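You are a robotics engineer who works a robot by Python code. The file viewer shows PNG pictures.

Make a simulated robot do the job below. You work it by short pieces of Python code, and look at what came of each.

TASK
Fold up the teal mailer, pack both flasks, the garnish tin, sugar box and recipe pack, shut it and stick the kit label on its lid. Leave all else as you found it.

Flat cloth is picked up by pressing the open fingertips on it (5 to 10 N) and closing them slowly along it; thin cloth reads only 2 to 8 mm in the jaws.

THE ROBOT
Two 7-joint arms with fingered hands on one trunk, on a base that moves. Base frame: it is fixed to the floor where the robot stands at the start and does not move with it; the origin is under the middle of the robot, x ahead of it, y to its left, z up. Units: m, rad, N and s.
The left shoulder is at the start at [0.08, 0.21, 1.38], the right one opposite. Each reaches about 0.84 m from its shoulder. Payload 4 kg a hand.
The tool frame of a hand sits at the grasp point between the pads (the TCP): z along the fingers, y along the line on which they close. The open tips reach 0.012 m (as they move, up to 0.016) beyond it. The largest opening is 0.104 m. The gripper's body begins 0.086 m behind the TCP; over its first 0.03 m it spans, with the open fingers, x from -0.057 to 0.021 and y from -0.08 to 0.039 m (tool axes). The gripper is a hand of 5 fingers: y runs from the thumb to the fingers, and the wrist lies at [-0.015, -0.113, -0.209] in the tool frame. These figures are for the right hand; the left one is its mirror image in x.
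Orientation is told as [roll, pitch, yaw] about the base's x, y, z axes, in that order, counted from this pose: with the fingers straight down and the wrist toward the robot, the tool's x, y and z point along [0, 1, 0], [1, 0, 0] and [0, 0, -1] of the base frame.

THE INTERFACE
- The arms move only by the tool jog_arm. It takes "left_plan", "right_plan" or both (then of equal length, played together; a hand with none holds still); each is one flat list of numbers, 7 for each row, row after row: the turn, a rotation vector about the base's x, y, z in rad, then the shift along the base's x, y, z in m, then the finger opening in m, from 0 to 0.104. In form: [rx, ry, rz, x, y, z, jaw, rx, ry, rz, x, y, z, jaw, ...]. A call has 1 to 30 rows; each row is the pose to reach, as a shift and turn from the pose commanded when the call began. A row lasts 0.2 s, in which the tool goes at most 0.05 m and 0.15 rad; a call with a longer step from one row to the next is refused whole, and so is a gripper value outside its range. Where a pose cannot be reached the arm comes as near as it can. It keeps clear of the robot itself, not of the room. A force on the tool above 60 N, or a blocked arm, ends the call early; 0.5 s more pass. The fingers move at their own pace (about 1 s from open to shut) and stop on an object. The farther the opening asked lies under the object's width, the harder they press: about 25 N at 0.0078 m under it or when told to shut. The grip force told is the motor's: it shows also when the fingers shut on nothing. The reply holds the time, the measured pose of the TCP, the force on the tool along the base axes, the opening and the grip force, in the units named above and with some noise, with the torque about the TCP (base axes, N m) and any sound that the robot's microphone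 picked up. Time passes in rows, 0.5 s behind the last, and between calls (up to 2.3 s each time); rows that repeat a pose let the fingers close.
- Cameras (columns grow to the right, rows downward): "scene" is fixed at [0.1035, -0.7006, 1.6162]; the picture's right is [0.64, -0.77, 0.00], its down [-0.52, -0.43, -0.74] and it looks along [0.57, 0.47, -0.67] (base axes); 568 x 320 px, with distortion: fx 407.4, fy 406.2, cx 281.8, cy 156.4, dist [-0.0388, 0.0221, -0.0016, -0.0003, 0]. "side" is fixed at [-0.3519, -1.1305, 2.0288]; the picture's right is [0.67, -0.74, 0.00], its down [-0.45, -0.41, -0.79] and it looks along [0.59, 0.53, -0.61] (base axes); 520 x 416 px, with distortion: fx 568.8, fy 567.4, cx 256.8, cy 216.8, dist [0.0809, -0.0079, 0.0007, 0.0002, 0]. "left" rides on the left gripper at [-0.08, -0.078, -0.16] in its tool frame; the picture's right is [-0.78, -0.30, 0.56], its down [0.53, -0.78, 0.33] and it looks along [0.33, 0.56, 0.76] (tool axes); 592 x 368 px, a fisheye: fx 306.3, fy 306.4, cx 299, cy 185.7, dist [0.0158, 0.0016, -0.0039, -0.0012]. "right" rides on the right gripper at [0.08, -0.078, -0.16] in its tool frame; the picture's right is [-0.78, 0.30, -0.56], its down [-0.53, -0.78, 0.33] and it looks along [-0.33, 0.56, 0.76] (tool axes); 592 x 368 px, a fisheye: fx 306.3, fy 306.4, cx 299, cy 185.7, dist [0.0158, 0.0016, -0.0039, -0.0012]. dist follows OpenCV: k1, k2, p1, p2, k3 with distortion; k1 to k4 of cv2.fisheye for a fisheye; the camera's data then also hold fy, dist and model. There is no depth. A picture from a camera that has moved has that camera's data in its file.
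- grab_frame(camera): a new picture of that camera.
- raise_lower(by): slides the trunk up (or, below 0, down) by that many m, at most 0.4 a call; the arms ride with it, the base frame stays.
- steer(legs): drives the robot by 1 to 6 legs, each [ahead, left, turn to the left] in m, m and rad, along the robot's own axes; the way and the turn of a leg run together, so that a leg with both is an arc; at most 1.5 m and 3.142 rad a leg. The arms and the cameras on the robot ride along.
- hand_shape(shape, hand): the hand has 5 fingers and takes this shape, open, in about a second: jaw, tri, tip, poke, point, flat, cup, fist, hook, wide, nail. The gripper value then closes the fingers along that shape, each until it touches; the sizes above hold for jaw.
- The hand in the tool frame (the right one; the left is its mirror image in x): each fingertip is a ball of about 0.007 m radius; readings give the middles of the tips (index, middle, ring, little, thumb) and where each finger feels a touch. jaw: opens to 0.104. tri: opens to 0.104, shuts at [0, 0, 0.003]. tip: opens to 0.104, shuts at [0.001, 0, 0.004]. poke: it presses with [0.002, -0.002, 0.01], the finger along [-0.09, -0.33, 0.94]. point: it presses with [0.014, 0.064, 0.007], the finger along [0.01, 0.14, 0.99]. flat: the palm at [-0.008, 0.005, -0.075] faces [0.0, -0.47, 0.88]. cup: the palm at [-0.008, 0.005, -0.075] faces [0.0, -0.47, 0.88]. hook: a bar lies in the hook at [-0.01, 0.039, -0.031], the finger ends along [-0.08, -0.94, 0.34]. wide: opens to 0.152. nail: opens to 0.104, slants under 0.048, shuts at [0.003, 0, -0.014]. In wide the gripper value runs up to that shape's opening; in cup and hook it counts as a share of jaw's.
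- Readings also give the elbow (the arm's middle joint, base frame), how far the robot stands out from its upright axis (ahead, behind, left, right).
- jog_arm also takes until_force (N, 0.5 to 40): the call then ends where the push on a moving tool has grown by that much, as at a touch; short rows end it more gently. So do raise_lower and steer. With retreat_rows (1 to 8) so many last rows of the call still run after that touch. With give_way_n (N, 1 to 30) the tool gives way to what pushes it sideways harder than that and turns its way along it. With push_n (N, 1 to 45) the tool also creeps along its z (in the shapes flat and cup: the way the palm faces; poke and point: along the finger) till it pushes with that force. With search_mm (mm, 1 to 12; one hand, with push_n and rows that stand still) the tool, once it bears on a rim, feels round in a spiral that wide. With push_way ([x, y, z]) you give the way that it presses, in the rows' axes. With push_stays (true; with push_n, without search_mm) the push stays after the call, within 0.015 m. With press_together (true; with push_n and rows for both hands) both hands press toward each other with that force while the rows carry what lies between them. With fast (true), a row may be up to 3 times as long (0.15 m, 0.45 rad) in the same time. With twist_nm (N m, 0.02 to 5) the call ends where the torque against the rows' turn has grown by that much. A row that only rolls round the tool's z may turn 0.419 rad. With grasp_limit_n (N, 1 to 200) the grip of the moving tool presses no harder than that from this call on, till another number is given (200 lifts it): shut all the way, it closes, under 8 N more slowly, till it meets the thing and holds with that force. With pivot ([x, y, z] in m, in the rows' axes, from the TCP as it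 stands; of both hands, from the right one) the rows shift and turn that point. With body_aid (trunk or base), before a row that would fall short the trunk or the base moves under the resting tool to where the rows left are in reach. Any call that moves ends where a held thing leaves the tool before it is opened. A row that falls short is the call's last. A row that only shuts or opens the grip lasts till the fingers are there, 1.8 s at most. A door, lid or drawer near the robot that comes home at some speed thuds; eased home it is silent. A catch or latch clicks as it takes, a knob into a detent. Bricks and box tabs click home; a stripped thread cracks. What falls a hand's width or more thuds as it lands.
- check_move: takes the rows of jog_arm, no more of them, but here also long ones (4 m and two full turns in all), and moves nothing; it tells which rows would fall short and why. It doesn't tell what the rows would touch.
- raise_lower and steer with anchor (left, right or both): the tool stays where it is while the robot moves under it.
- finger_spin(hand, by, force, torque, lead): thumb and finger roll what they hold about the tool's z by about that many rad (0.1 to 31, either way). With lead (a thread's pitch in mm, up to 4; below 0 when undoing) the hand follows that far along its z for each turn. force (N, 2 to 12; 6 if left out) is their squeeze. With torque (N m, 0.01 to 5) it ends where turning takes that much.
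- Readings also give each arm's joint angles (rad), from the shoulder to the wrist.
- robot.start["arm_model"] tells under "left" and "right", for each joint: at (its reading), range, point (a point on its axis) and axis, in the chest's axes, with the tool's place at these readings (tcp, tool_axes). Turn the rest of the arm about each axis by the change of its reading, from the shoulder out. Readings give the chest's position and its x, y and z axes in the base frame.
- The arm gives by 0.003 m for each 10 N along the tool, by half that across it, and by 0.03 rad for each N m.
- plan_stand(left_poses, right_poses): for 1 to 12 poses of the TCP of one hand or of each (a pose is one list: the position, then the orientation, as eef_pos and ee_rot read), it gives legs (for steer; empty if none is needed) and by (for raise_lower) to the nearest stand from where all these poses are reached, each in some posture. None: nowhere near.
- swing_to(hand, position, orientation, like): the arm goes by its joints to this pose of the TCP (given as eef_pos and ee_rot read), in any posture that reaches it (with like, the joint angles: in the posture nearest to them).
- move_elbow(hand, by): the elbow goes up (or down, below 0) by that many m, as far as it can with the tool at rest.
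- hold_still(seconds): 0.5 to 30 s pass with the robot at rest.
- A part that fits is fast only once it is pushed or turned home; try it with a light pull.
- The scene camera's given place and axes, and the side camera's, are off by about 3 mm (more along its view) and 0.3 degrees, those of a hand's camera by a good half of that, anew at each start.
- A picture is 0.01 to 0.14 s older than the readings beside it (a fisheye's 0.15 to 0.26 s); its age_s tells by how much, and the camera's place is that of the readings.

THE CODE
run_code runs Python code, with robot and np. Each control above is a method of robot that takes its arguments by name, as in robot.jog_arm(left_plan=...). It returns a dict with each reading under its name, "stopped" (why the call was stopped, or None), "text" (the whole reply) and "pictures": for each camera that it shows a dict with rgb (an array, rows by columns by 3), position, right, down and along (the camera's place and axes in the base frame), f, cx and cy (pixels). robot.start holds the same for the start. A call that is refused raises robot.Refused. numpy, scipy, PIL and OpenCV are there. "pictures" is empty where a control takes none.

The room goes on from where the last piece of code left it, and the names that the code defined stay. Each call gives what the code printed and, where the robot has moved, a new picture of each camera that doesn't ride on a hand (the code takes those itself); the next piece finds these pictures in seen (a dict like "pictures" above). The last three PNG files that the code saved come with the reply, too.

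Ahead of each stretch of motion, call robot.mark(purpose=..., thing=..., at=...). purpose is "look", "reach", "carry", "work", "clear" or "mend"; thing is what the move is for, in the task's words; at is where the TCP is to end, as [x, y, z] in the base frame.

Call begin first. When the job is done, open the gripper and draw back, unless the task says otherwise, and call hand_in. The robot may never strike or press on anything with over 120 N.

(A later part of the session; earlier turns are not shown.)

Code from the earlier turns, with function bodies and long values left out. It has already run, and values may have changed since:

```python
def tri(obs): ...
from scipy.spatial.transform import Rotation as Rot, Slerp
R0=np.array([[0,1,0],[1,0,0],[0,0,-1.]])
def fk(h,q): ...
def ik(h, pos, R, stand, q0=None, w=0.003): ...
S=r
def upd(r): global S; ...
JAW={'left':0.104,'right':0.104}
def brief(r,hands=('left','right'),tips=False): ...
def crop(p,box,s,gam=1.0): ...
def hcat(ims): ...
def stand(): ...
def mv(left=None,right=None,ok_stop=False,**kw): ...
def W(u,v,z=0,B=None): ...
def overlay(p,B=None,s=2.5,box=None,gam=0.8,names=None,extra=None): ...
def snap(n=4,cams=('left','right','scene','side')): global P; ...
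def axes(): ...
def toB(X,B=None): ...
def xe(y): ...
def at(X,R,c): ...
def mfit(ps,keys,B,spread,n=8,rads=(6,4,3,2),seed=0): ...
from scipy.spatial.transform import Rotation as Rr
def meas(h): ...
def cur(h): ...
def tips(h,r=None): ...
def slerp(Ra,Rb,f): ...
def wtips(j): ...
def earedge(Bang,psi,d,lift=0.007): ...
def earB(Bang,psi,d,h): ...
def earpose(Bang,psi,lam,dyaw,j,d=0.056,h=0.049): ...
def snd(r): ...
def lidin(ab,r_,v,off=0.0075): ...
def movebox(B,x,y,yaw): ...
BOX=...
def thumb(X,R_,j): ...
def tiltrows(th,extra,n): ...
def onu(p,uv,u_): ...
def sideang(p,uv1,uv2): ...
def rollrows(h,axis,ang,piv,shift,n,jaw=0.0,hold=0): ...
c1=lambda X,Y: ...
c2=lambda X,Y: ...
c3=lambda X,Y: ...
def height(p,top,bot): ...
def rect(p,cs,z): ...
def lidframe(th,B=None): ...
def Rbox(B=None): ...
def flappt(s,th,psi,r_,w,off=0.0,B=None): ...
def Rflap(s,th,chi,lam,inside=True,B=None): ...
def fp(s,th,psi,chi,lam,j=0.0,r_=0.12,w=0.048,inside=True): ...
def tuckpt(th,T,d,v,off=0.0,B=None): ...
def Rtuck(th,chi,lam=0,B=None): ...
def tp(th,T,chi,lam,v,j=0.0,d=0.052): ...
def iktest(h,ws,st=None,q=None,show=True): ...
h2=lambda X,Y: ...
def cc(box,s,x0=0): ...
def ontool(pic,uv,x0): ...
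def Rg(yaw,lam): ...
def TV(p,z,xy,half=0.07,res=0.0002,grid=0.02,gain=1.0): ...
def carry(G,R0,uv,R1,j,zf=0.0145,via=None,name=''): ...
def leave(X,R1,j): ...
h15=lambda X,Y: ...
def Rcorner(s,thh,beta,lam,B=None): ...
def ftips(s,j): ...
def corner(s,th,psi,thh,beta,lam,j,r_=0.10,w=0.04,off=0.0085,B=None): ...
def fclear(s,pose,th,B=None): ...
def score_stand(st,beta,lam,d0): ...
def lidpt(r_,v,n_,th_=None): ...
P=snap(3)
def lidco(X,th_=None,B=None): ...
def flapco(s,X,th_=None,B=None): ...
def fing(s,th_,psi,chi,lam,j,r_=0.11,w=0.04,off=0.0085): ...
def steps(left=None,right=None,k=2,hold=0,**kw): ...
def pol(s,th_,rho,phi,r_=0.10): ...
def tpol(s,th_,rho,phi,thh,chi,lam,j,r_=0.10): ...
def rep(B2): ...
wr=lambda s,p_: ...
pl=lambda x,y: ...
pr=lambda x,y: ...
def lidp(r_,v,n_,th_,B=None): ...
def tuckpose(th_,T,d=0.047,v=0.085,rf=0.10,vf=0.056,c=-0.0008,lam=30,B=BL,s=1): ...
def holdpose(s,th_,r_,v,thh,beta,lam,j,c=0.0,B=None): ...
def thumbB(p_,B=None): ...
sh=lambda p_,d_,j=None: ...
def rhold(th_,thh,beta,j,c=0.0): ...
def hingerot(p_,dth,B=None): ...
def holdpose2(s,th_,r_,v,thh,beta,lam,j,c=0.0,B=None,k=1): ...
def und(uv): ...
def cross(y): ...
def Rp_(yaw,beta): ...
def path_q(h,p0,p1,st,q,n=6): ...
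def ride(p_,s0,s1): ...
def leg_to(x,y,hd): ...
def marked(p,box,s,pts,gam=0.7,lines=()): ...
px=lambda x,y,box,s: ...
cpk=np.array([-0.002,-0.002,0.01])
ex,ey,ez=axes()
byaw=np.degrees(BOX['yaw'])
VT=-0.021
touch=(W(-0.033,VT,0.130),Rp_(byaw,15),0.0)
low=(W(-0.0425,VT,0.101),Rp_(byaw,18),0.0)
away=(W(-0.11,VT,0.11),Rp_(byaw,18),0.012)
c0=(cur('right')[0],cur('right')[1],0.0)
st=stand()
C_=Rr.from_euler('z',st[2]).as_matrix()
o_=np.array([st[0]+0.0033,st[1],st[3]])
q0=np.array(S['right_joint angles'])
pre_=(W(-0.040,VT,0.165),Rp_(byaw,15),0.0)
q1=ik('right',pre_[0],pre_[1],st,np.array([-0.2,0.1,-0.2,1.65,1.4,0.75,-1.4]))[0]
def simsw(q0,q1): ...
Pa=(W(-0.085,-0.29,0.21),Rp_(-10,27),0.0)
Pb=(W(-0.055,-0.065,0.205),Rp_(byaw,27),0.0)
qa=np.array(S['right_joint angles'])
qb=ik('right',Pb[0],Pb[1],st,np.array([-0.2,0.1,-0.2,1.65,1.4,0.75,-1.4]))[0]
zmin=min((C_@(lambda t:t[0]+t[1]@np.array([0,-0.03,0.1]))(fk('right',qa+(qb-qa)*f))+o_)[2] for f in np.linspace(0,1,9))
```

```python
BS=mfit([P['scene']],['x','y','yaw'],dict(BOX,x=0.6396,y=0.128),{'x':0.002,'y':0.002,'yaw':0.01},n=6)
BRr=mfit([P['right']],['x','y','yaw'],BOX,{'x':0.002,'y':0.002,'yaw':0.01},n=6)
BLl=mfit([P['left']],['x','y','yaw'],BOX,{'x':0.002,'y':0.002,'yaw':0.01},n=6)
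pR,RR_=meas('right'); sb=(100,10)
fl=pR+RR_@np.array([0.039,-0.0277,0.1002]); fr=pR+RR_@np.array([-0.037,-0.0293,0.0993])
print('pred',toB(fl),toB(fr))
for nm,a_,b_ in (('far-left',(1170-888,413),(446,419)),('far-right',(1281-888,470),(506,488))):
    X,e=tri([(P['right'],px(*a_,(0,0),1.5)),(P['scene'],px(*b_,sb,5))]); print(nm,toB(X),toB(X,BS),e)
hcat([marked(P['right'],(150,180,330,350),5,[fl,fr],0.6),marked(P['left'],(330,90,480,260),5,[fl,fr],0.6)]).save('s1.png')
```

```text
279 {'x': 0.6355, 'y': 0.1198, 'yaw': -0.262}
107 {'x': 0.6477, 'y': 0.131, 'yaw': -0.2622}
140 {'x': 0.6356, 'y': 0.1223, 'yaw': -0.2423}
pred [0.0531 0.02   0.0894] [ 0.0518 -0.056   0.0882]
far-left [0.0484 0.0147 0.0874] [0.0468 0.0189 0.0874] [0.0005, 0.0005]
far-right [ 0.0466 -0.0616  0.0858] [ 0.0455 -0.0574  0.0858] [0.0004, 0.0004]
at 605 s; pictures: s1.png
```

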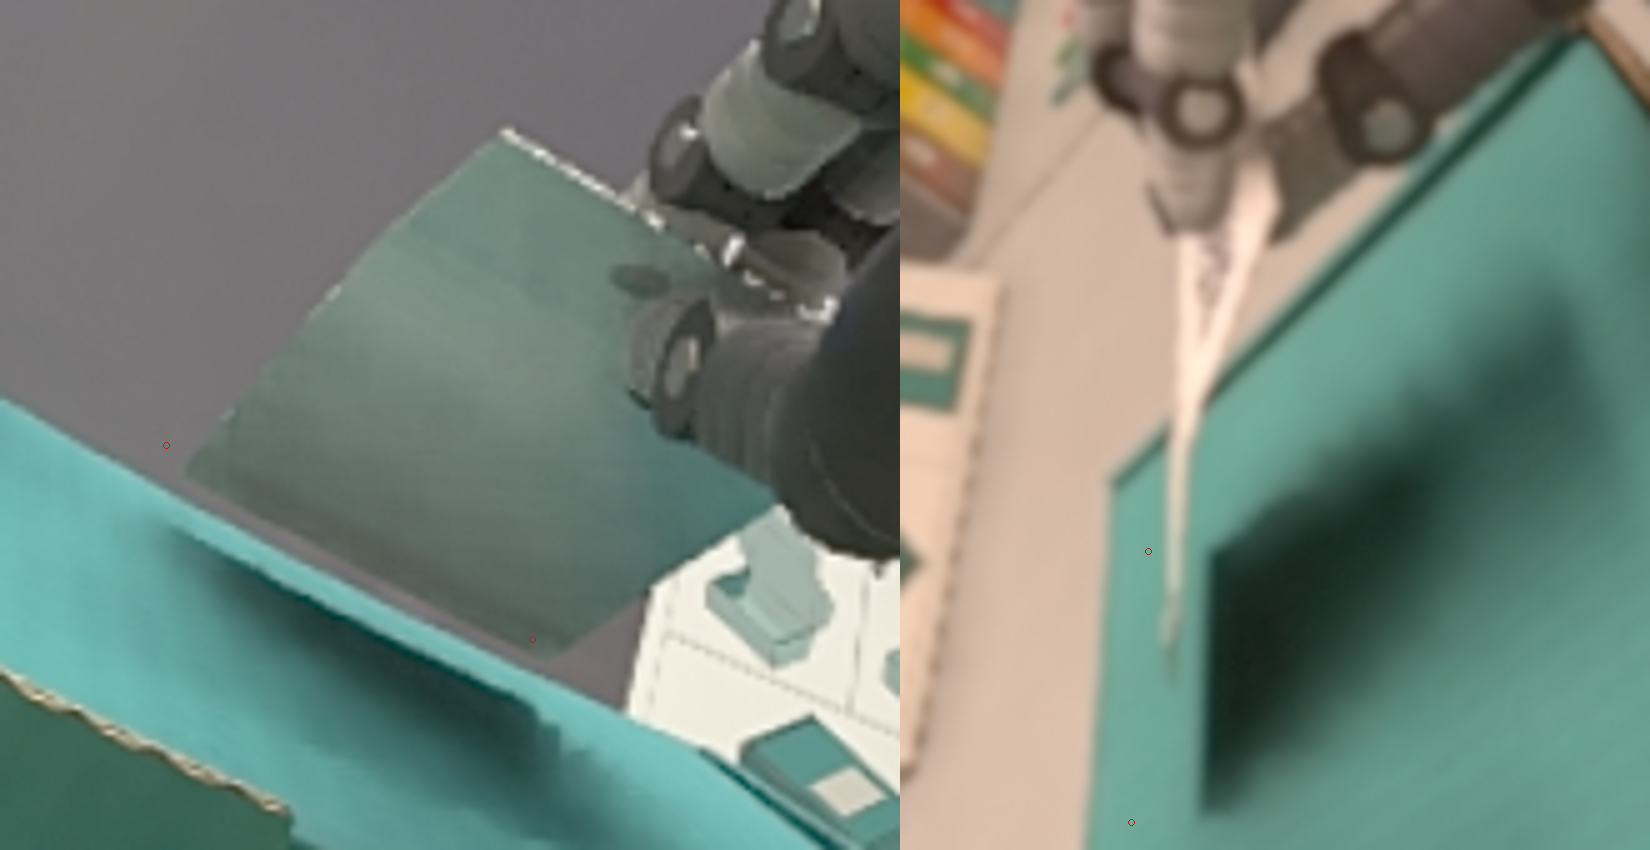

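```python
VT=-0.0205
Rw=[(W(-0.0295,VT,0.138),Rp_(byaw,16),0.0),(W(-0.0345,VT,0.125),Rp_(byaw,16),0.0),(W(-0.040,VT,0.113),Rp_(byaw,17),0.0),(W(-0.0435,VT,0.101),Rp_(byaw,18),0.0)]
RLp=Rcorner(1,0,55,22); jl=JAW['left']
pk=lambda u,v,z:(at(W(u,v,z),RLp,cpk),RLp,jl)
Lw=[pk(0.037,0.05,0.147),pk(0.037,0.025,0.135),pk(0.037,-0.003,0.12),pk(0.037,VT,0.10)]
robot.mark(purpose='carry',thing='kit label, onto the lid',at=Rw[-1][0].tolist())
r=steps(Lw,Rw,k=2,hold=2); print(snd(r))
snap(6)
hcat([crop(P['left'],(250,40,592,368),2.6,0.7),crop(P['right'],(60,100,400,368),3,0.7)]).save('s1.png')
tgt=[W(0.056,VT+0.038,0.077),W(0.056,VT-0.038,0.077),W(-0.058,VT-0.038,0.074),W(-0.058,VT+0.038,0.074)]
marked(P['scene'],(110,40,250,170),7,[],0.8,[tgt]).save('s2.png')
```

```text
t 607.4 stopped: None
  left [0.6646 0.1006 0.9914] rot [ 0.384 -0.614 -1.828] F [-0.2 -0.7 -0.1] T [ 0.03 -0.02  0.01] op 0.0 g 0.0 q [ 0.21  0.58 -0.36  1.15  1.43 -1.18 -1.63]
  right [0.5863 0.1139 0.9839] rot [-0.008 -1.258 -0.248] F [ 1.4 -0.5 -0.2] T [-0.02 -0.02 -0.05] op 0.0003 g 7.5 q [-0.37 -0.04 -0.39  1.37  0.91  0.94 -0.97]
  > left_mean force: [0.12, -0.28, -0.42]
  > right_mean force: [-0.17, 0.15, -0.33]
  > right_touch: [[0.0083, -0.0007, 0.003], [-0.0092, -0.0009, 0.0033], -, -, [-0.0011, -0.0011, 0.0019]]
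  > left joints allow a turn about the tool's z of: [2.094, -4.538]
  > right joints allow a turn about the tool's z of: [3.316, -1.047]
  > stops so far: 3
[]
at 607 s; pictures: scene, side, s1.png, s2.png
```

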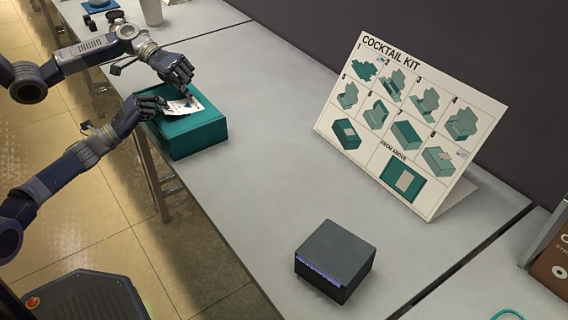

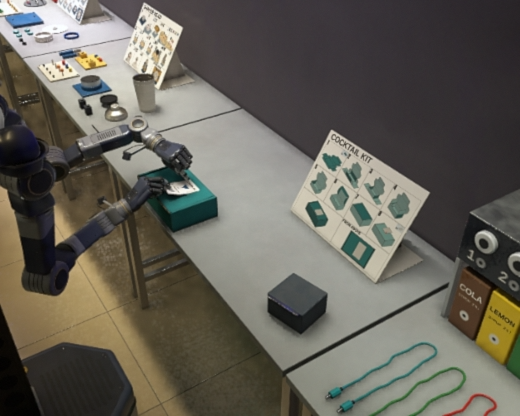

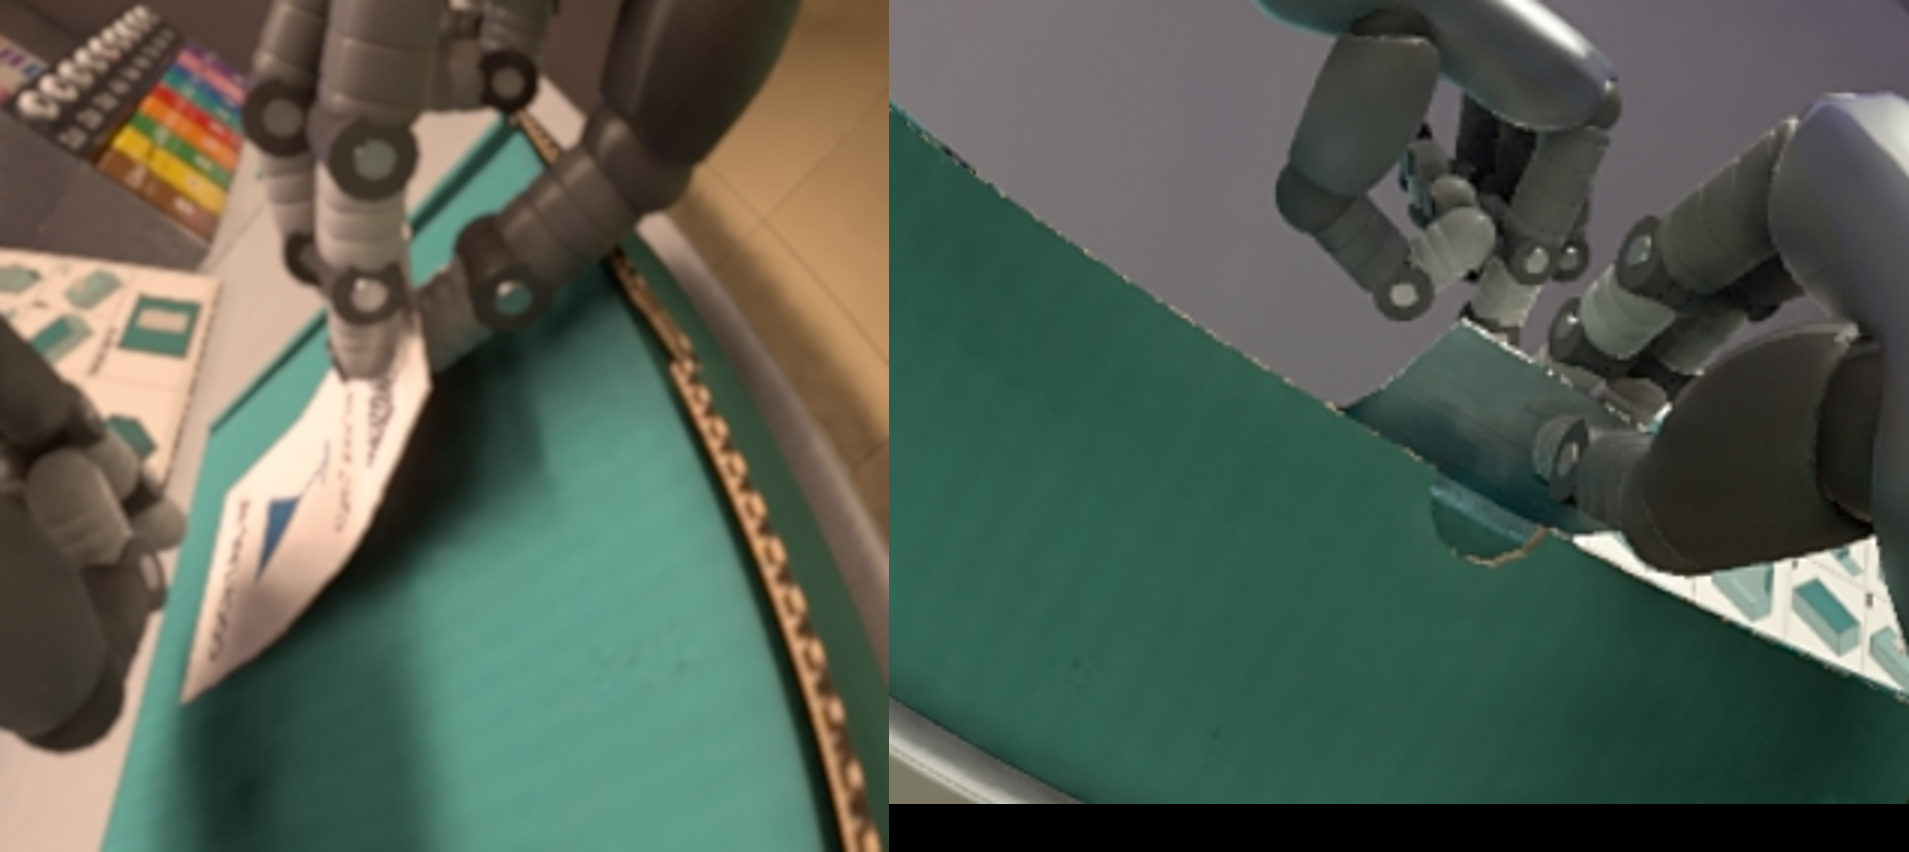

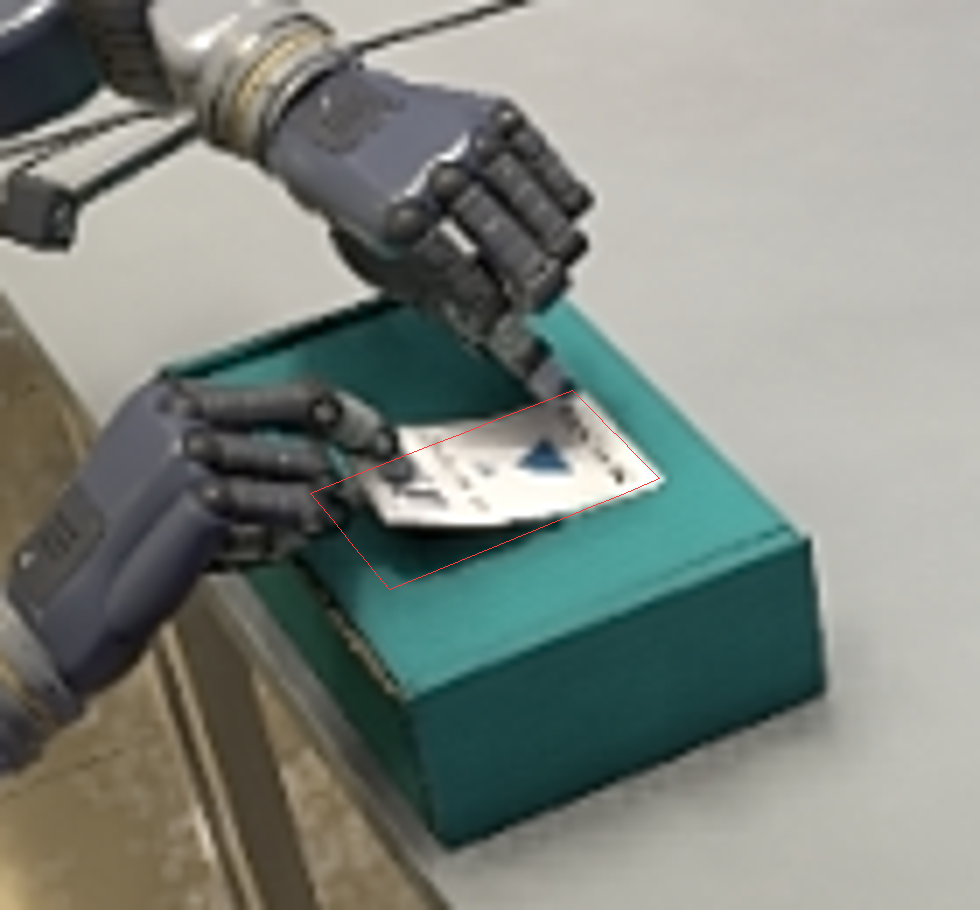

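```python
Lw=[pk(0.038,VT,0.083),pk(0.038,VT,0.070)]
robot.mark(purpose='work',thing='kit label, pressed on',at=pk(0.038,VT,0.076)[0].tolist())
r=steps(left=Lw,k=[3,7],until_force=4); print(snd(r),toB(tips('left')[0]))
r=upd(robot.hold_still(seconds=0.5)); brief(r)
snap(6)
hcat([crop(P['left'],(250,40,592,368),2.6,0.7),marked(P['scene'],(110,40,250,170),6.5,[],0.8,[tgt])]).save('s1.png')
```

```text
t 610.0 stopped: stopped in row 10 (left hand): the force on the tool changed by as much as was asked; the commanded pose now lies on the row's line, as far along as the tool got
  left [0.6663 0.0988 0.9681] rot [ 0.387 -0.607 -1.831] F [-0.2 -0.8  1.1] T [-0.01  0.   -0.03] op 0.0 g 0.0 q [ 0.19  0.57 -0.36  1.09  1.44 -1.16 -1.71]
  > left_touch: [[-0.0039, -0.0005, 0.0073], -, -, -, -]
  > right_touch: [[0.0086, -0.0006, 0.003], [-0.0085, -0.0002, 0.0031], -, -, [-0.0013, -0.0006, 0.0038]]
  > left joints allow a turn about the tool's z of: [1.92, -4.538]
  > stops so far: 3
  > stopped in row 10 (left hand): the force on the tool changed by as much as was asked; the commanded pose now lies on the row's line, as far along as the tool got
[] [ 0.0349 -0.0188  0.0831]
t 610.6 stopped: None
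  left [0.666  0.0988 0.9682] rot [ 0.389 -0.606 -1.83 ] F [-0.2 -1.6  2.5] T [ 0.    0.   -0.02] op 0.0 g 0.0 q [ 0.19  0.57 -0.36  1.09  1.44 -1.16 -1.71]
  right [0.5863 0.1137 0.984 ] rot [-0.006 -1.258 -0.248] F [-0.5  0.4 -0.1] T [0.02 0.   0.  ] op 0.0003 g 8.3 q [-0.37 -0.04 -0.39  1.37  0.91  0.94 -0.97]
  > left_mean force: [-0.14, -0.83, 1.76]
  > left_touch: [[-0.0038, -0.0007, 0.0083], -, -, -, -]
  > right_mean force: [0.57, 0.09, -0.55]
  > right_touch: [[0.008, -0.0013, 0.0033], [-0.0084, -0.0011, 0.0032], -, -, [-0.0011, -0.0006, 0.0029]]
  > stops so far: 3
at 611 s; pictures: scene, side, s1.png
```

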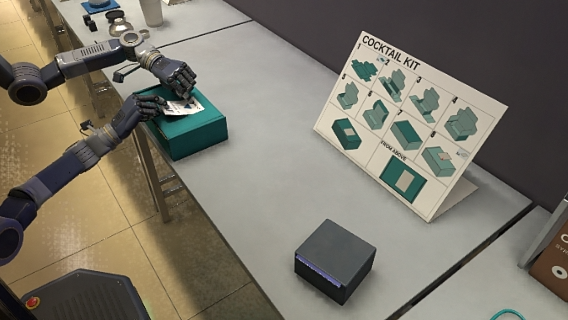

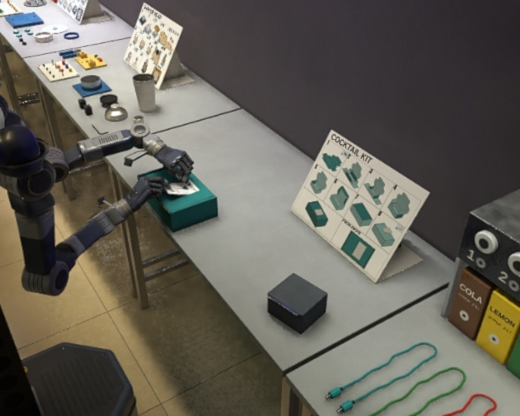

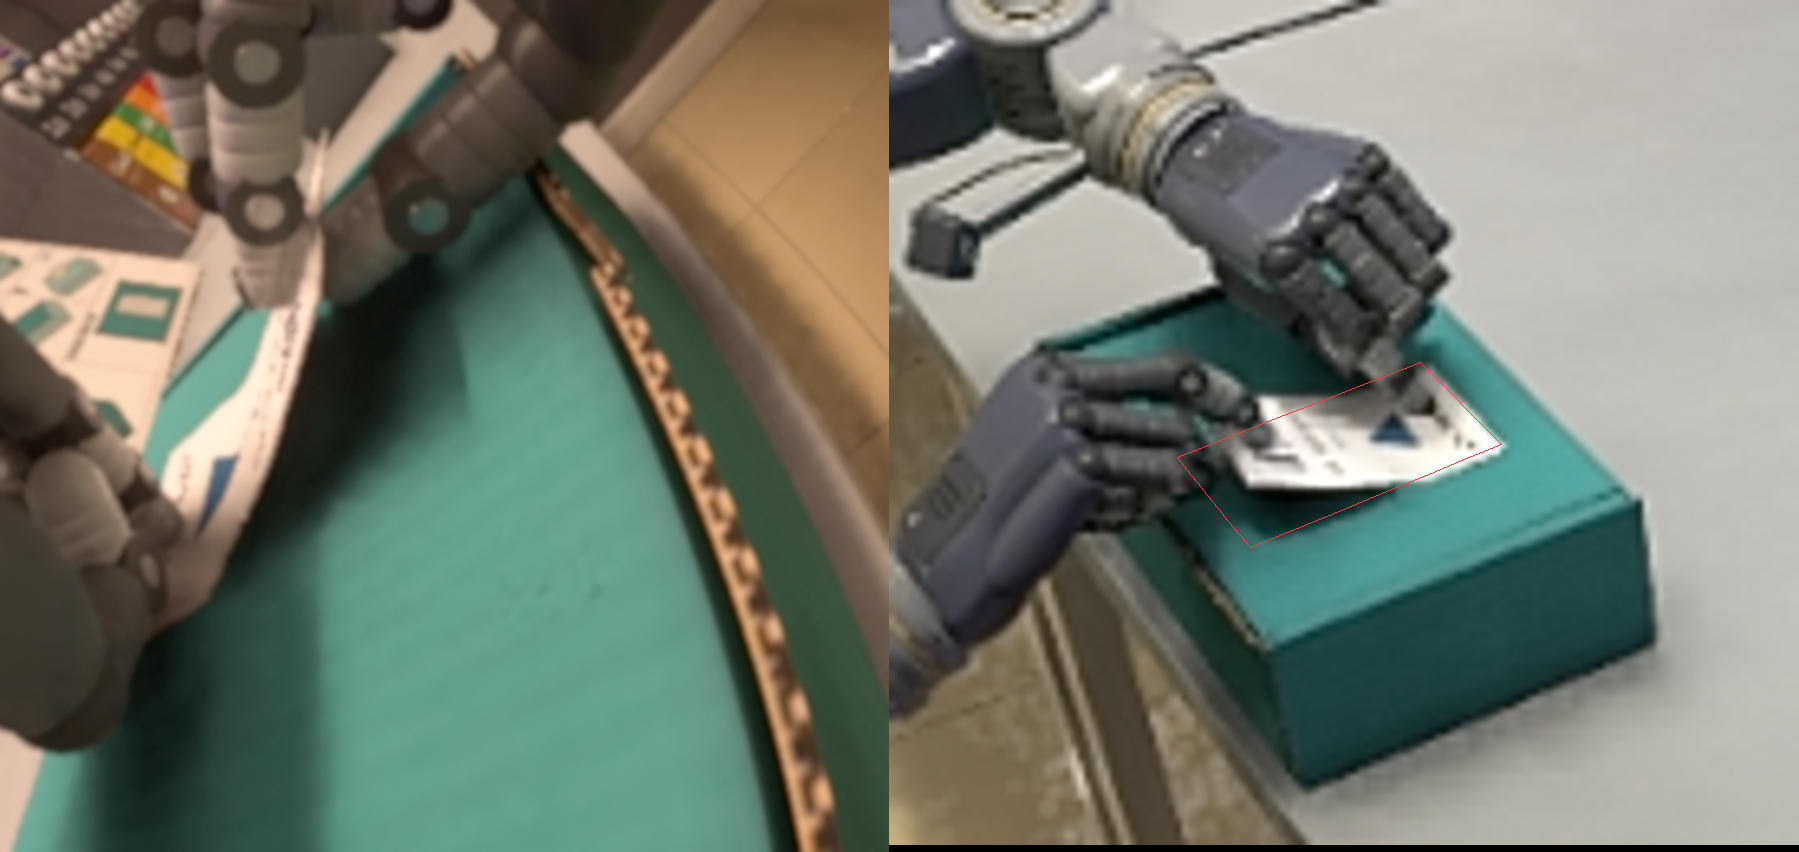

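```python
cl_=(cur('left')[0],cur('left')[1],jl); cr=(cur('right')[0],cur('right')[1],0.0)
dn=np.array([0,0,-0.002])
Lw=[sh(cl_,dn)]*4
Rw=[sh(cr,ez*0.001,0.0),sh(cr,ez*0.006,0.016),sh(cr,ez*0.007-ex*0.025,0.016),sh(cr,ez*0.016-ex*0.06,0.016)]
robot.mark(purpose='clear',thing='kit label',at=Rw[-1][0].tolist())
r=steps(Lw,Rw,k=[2,3,4,2],hold=2); print(snd(r))
snap(6)
hcat([crop(P['left'],(250,40,592,368),2.6,0.7),marked(P['scene'],(110,40,250,170),6.5,[],0.8,[tgt])]).save('s1.png')
crop(P['right'],(60,100,400,368),3,0.7).save('s2.png')
```

```text
t 613.6 stopped: None
  left [0.6652 0.0993 0.9676] rot [ 0.386 -0.609 -1.832] F [-1.6  0.   5.8] T [ 0.    0.01 -0.04] op 0.0 g 0.2 q [ 0.19  0.57 -0.36  1.09  1.44 -1.16 -1.71]
  right [0.5274 0.1295 1.0019] rot [-0.008 -1.258 -0.248] F [ 0.2 -0.4  0.1] T [-0.02 -0.02  0.04] op 0.0155 g 0.1 q [-0.4  -0.2  -0.44  1.54  0.91  1.   -1.06]
  > left_mean force: [-1.76, 0.64, 5.57]
  > left_touch: [[-0.0048, -0.0006, 0.0079], -, -, -, -]
  > right_mean force: [0.09, 0.23, -0.39]
  > right_touch: [-, -, -, -, [-0.0002, -0.0094, 0.0035]]
  > left joints allow a turn about the tool's z of: [1.92, -1.047]
  > right joints allow a turn about the tool's z of: [3.316, -4.014]
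  > stops so far: 3
[]
at 614 s; pictures: scene, side, s1.png, s2.png
```

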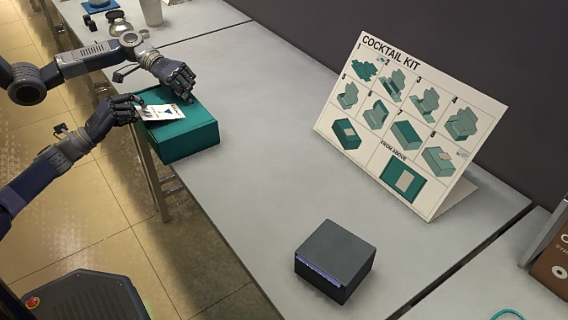

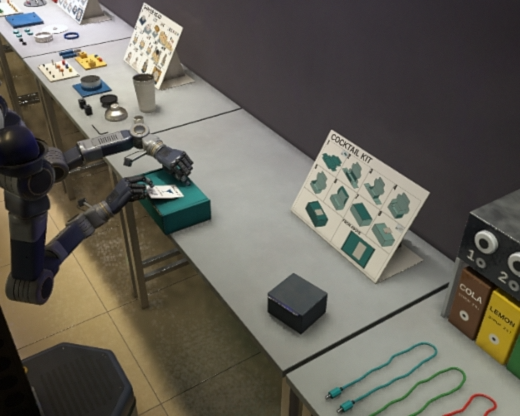

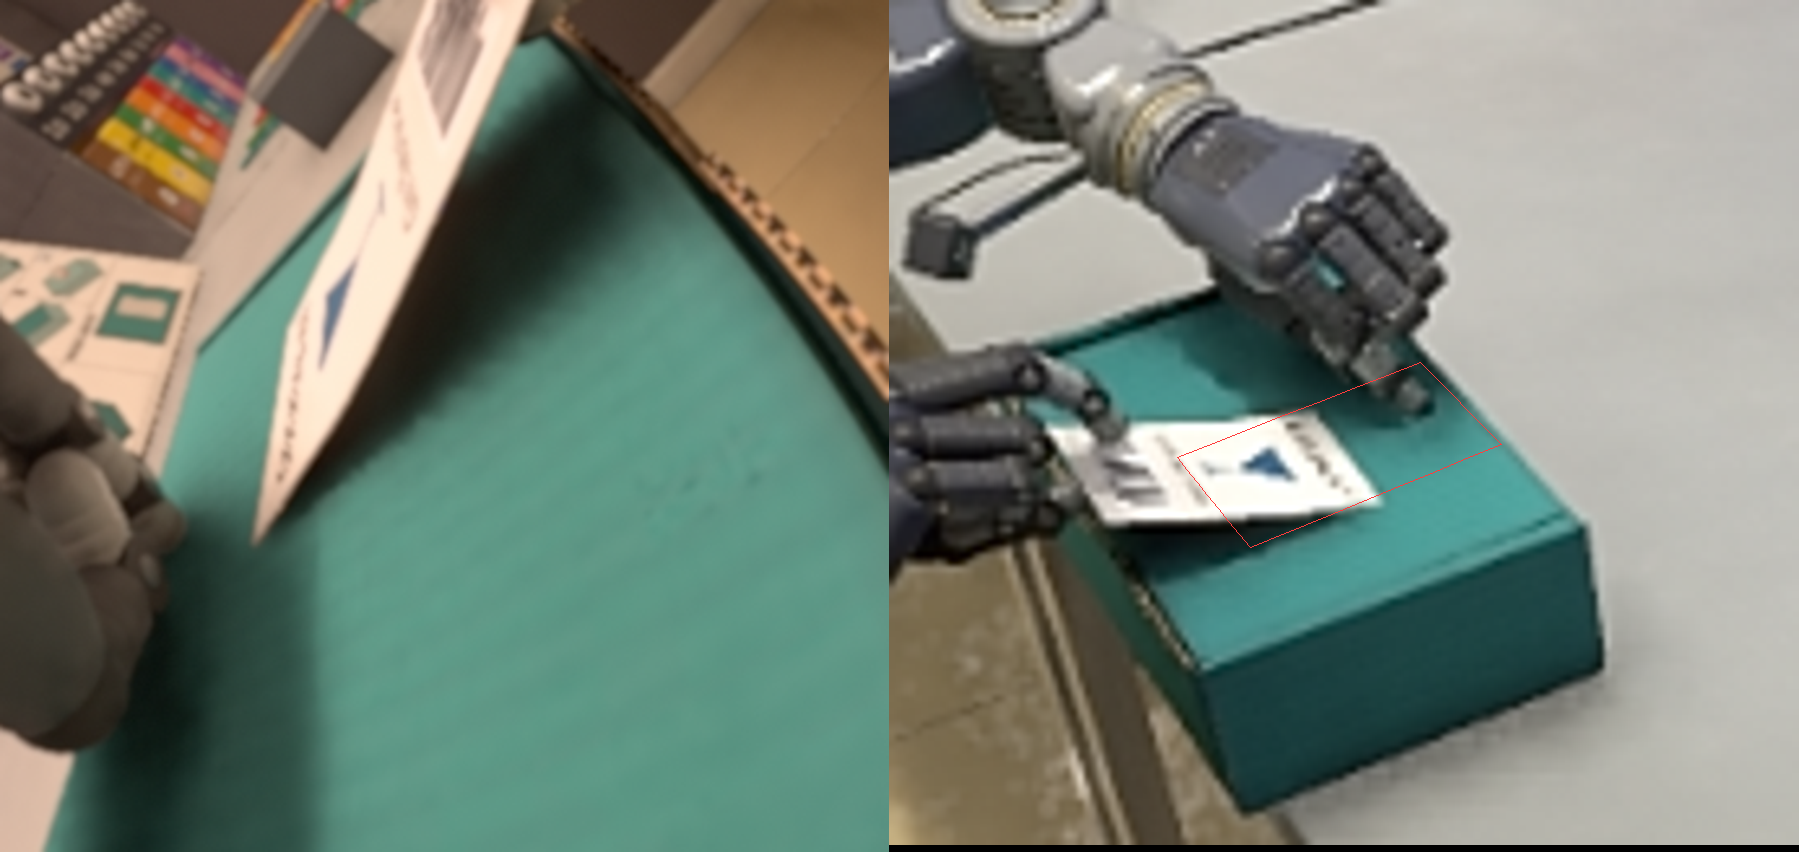

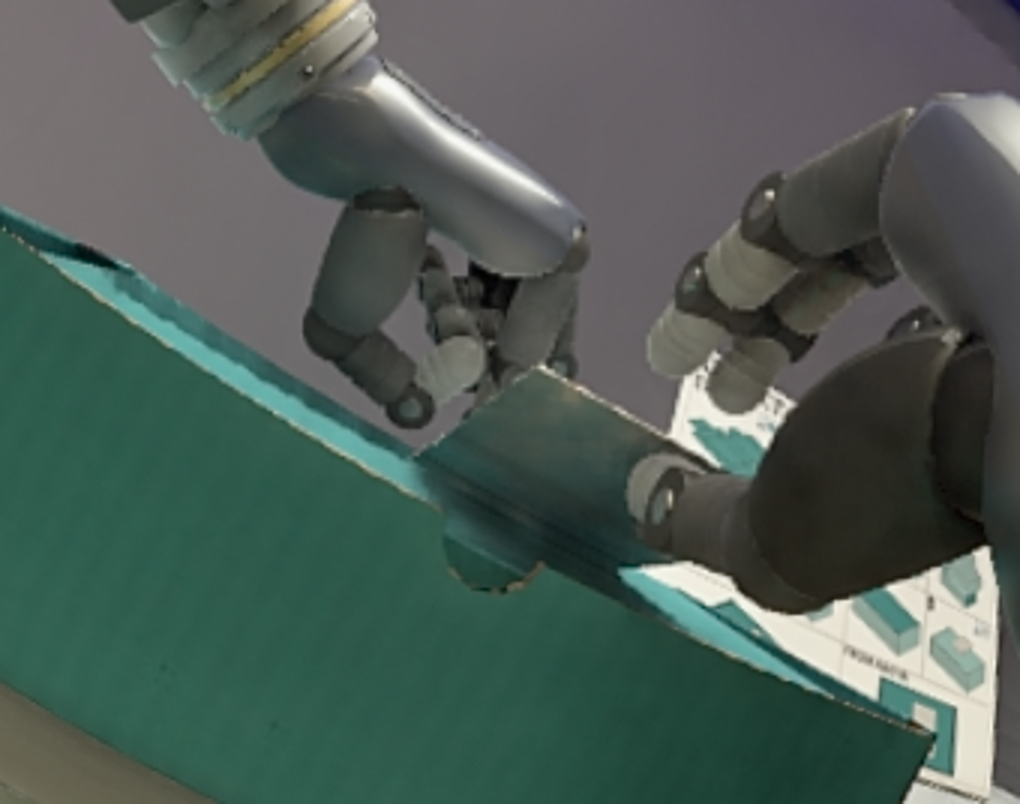

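```python
snap(10)
B0=dict(BOX,x=BOX['x']-0.022*ex[0],y=BOX['y']-0.022*ex[1])
BS=mfit([P['scene']],['x','y','yaw'],B0,{'x':0.003,'y':0.003,'yaw':0.02},n=10)
BLl=mfit([P['left']],['x','y','yaw'],B0,{'x':0.003,'y':0.003,'yaw':0.02},n=10)
BA=mfit([P['scene'],P['left'],P['right'],P['side']],['x','y','yaw'],B0,{'x':0.003,'y':0.003,'yaw':0.02},n=10)
hcat([overlay(P['left'],BA,s=1.5),overlay(P['right'],BA,s=1.5)]).save('s1.png')
overlay(P['scene'],BA,s=6,box=(100,40,250,180)).save('s2.png')
crop(P['right'],(180,180,340,310),8,0.6).save('s3.png')
for sv in (1,-1):
    c=W(-0.083,sv*0.127,0,BA); print(c,c[0]-xe(c[1]))
print(toB(tips('left')[0],BA),toB(meas('right')[0],BA),toB(tips('right')[4],BA))
```

```text
268 {'x': 0.6131, 'y': 0.1276, 'yaw': -0.2753}
95 {'x': 0.6075, 'y': 0.1317, 'yaw': -0.289}
840 {'x': 0.6131, 'y': 0.1332, 'yaw': -0.2921}
[0.5702 0.2787 0.883 ] -0.012404621421509554
[0.4971 0.0355 0.883 ] -0.020847326715088377
[ 0.0595 -0.0198  0.0812] [-0.081  -0.0282  0.1189] [-0.0836 -0.0284  0.1015]
at 614 s; pictures: s1.png, s2.png, s3.png
```

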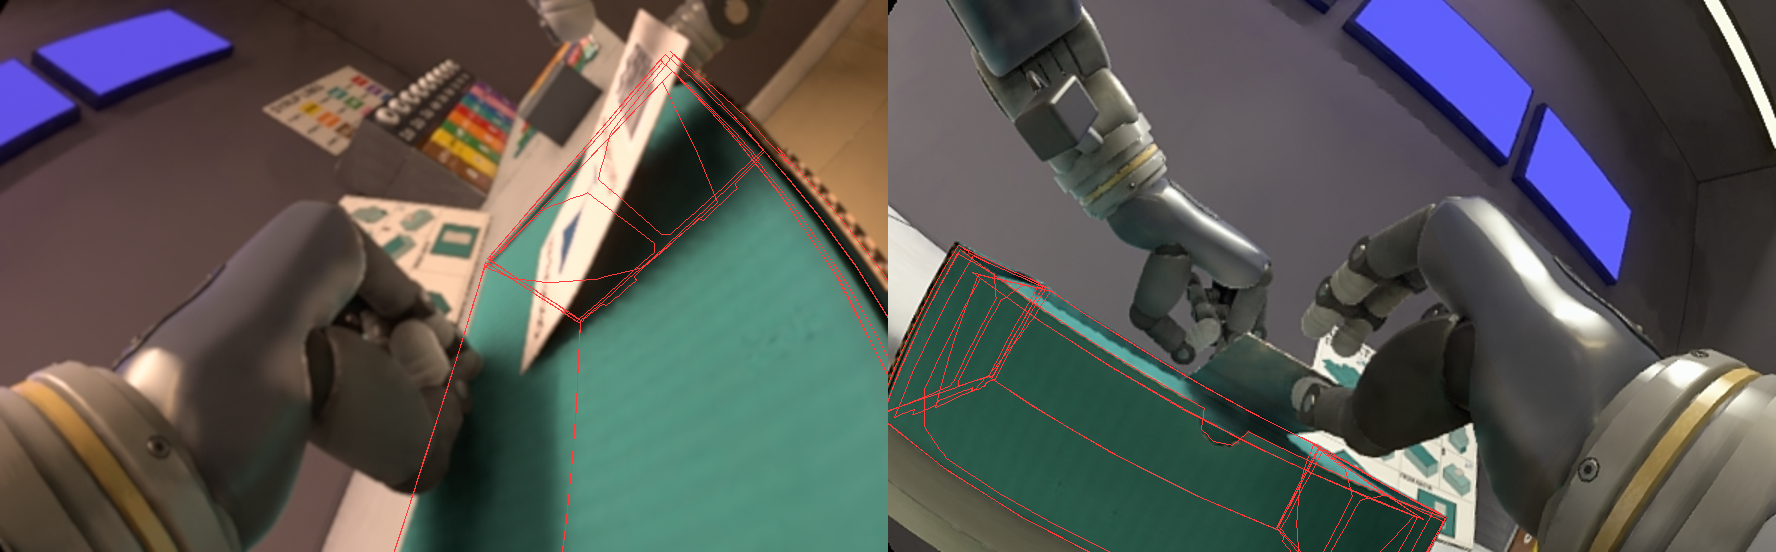

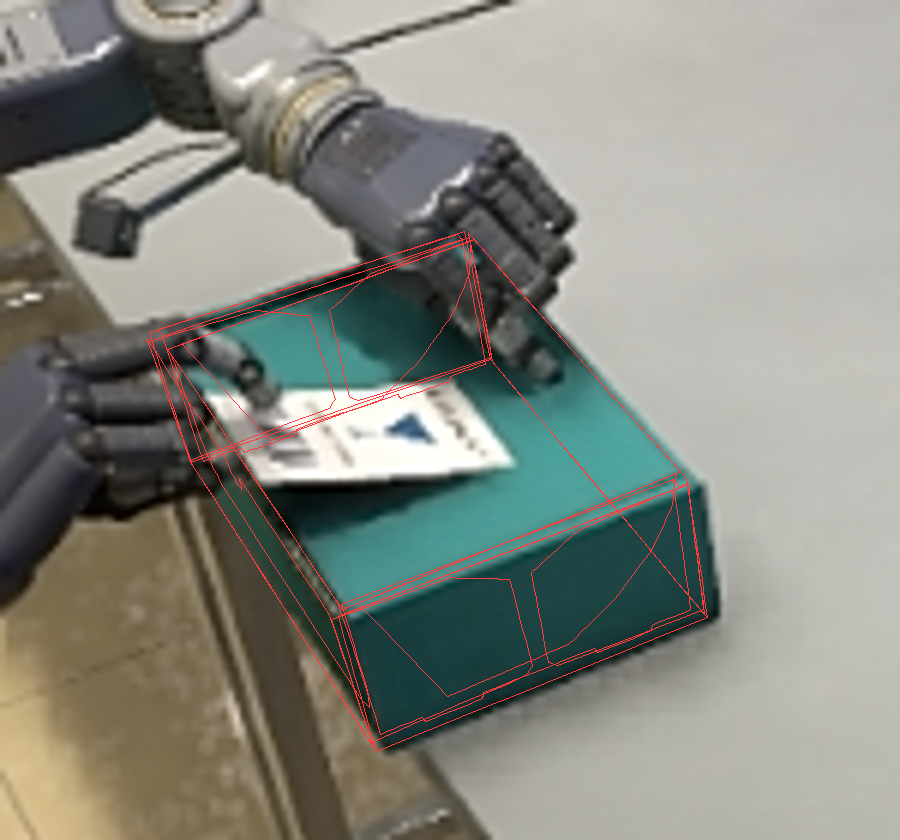

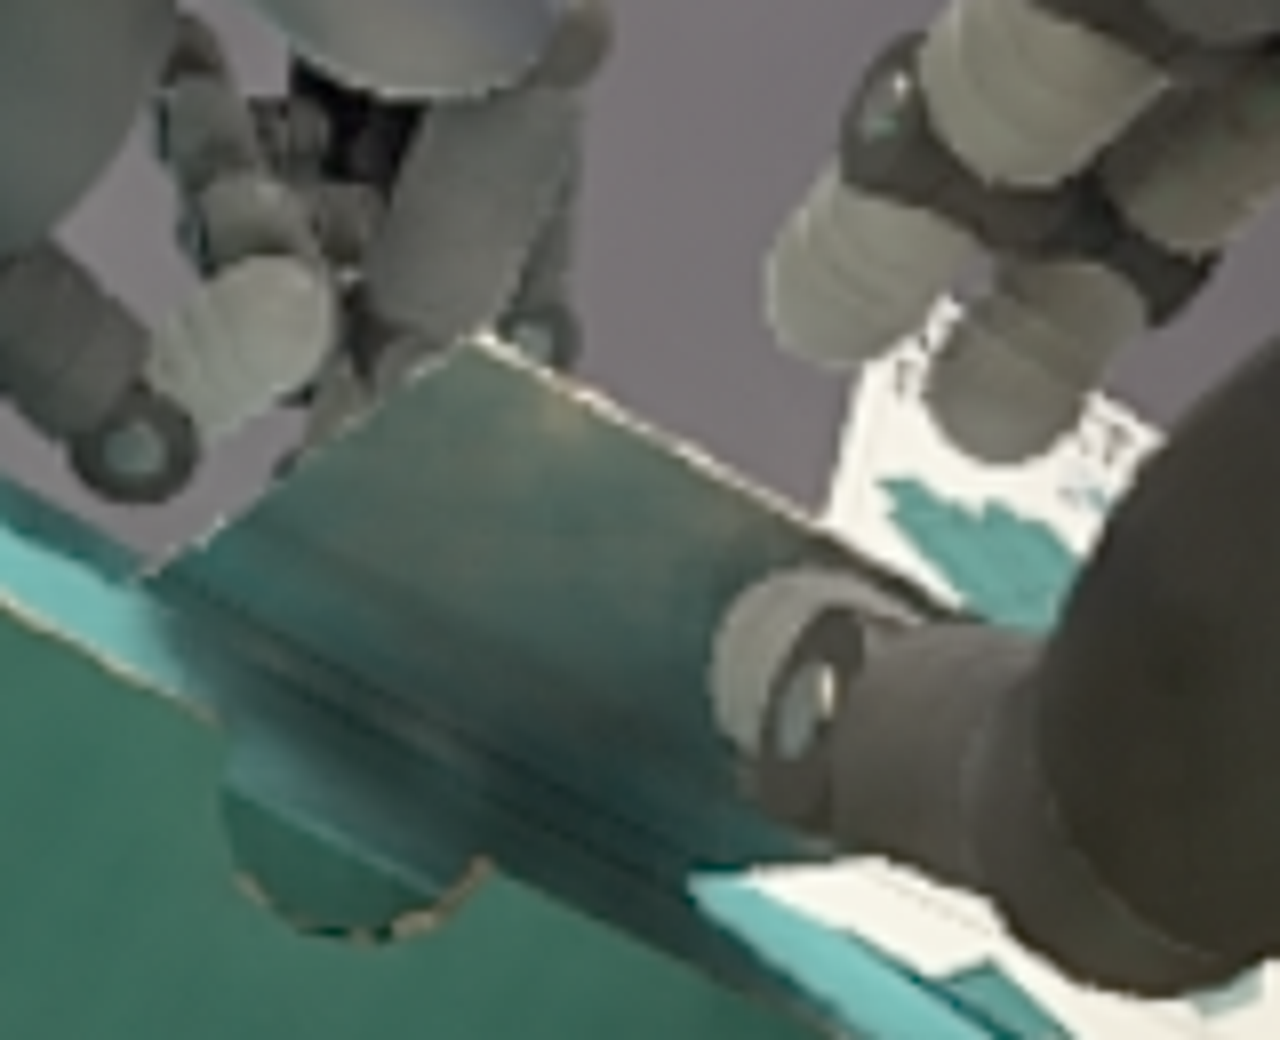

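```python
BOX.update(dict(BOX,x=0.6105,y=0.1305,yaw=-0.28)); ex,ey,ez=axes(); byaw=np.degrees(BOX['yaw'])
RLp=Rcorner(1,0,53,12)
pk=lambda u,v,z:(at(W(u,v,z),RLp,cpk),RLp,jl)
cl_=(cur('left')[0],cur('left')[1],jl); cr=(cur('right')[0],cur('right')[1],0.016)
robot.mark(purpose='mend',thing='kit label, to lay it again',at=W(-0.036,VT,0.147).tolist())
Lw=[sh(cl_,ez*0.012),(pk(0.055,0.005,0.11)[0],slerp(cl_[1],RLp,0.5),jl)]
Rw=[sh(cr,-ez*0.003,0.006),sh(cr,-ez*0.005,0.0)]
r=steps(Lw,Rw,k=[2,3],hold=2,grasp_limit_n=4)
cr=(cur('right')[0],cur('right')[1],0.0)
Rw=[sh(cr,ez*0.02+ex*0.006),(W(-0.06,VT,0.149),Rp_(byaw,14),0.0),(W(-0.036,VT,0.149),Rp_(byaw,14),0.0)]
Lw=[pk(0.05,0.03,0.125),pk(0.047,0.04,0.13),pk(0.047,0.04,0.13)]
r=steps(Lw,Rw,k=[3,2,2],hold=2,until_force=3)
snap(8)
hcat([overlay(P['left'],BOX,s=1.5),overlay(P['right'],BOX,s=1.5)]).save('s1.png')
hcat([crop(P['scene'],(100,40,250,180),6,0.8),crop(P['right'],(150,180,330,350),5,0.6)]).save('s2.png')
```

```text
t 615.6 stopped: None
  left [0.6661 0.1241 1.0016] rot [ 0.294 -0.623 -1.839] F [ 0.  -0.3 -0.2] T [ 0.   -0.02 -0.02] op 0.0 g 0.1 q [ 0.25  0.64 -0.35  1.1   1.46 -1.32 -1.6 ]
  right [0.5273 0.1295 0.9956] rot [-0.008 -1.258 -0.247] F [ 0.   0.6 -0.2] T [0.01 0.02 0.01] op 0.0092 g 3.8 q [-0.4  -0.2  -0.44  1.52  0.9   1.01 -1.04]
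  > left_mean force: [-0.13, 0.27, -0.07]
  > right_mean force: [0.26, 0.01, 0.15]
  > right_touch: [-, -, -, -, [0.0008, 0.0005, 0.0003]]
  > left joints allow a turn about the tool's z of: [1.745, -4.712]
  > right joints allow a turn about the tool's z of: [3.316, -4.014]
  > stops so far: 3
t 619.3 stopped: None
  left [0.6681 0.1599 1.0227] rot [ 0.218 -0.646 -1.85 ] F [ 0.2  1.1 -0.1] T [ 0.04  0.   -0.02] op 0.0 g 0.1 q [ 0.31  0.71 -0.32  1.06  1.5  -1.48 -1.56]
  right [0.5712 0.1192 1.0316] rot [ 0.002 -1.331 -0.286] F [ 0.2 -0.2 -0.1] T [0.01 0.04 0.04] op 0.0031 g 3.9 q [-0.37 -0.06 -0.43  1.49  0.92  0.97 -1.07]
  > left_mean force: [-0.18, 0.02, -0.38]
  > right_mean force: [0.5, -0.03, -0.22]
  > right_touch: [[0.0079, 0.0023, 0.0023], [-0.0097, 0.003, 0.0032], -, -, [0.0012, 0.001, 0.0033]]
  > left joints allow a turn about the tool's z of: [1.571, -3.142]
  > right joints allow a turn about the tool's z of: [3.491, -1.047]
  > stops so far: 3
at 619 s; pictures: scene, side, s1.png, s2.png
```

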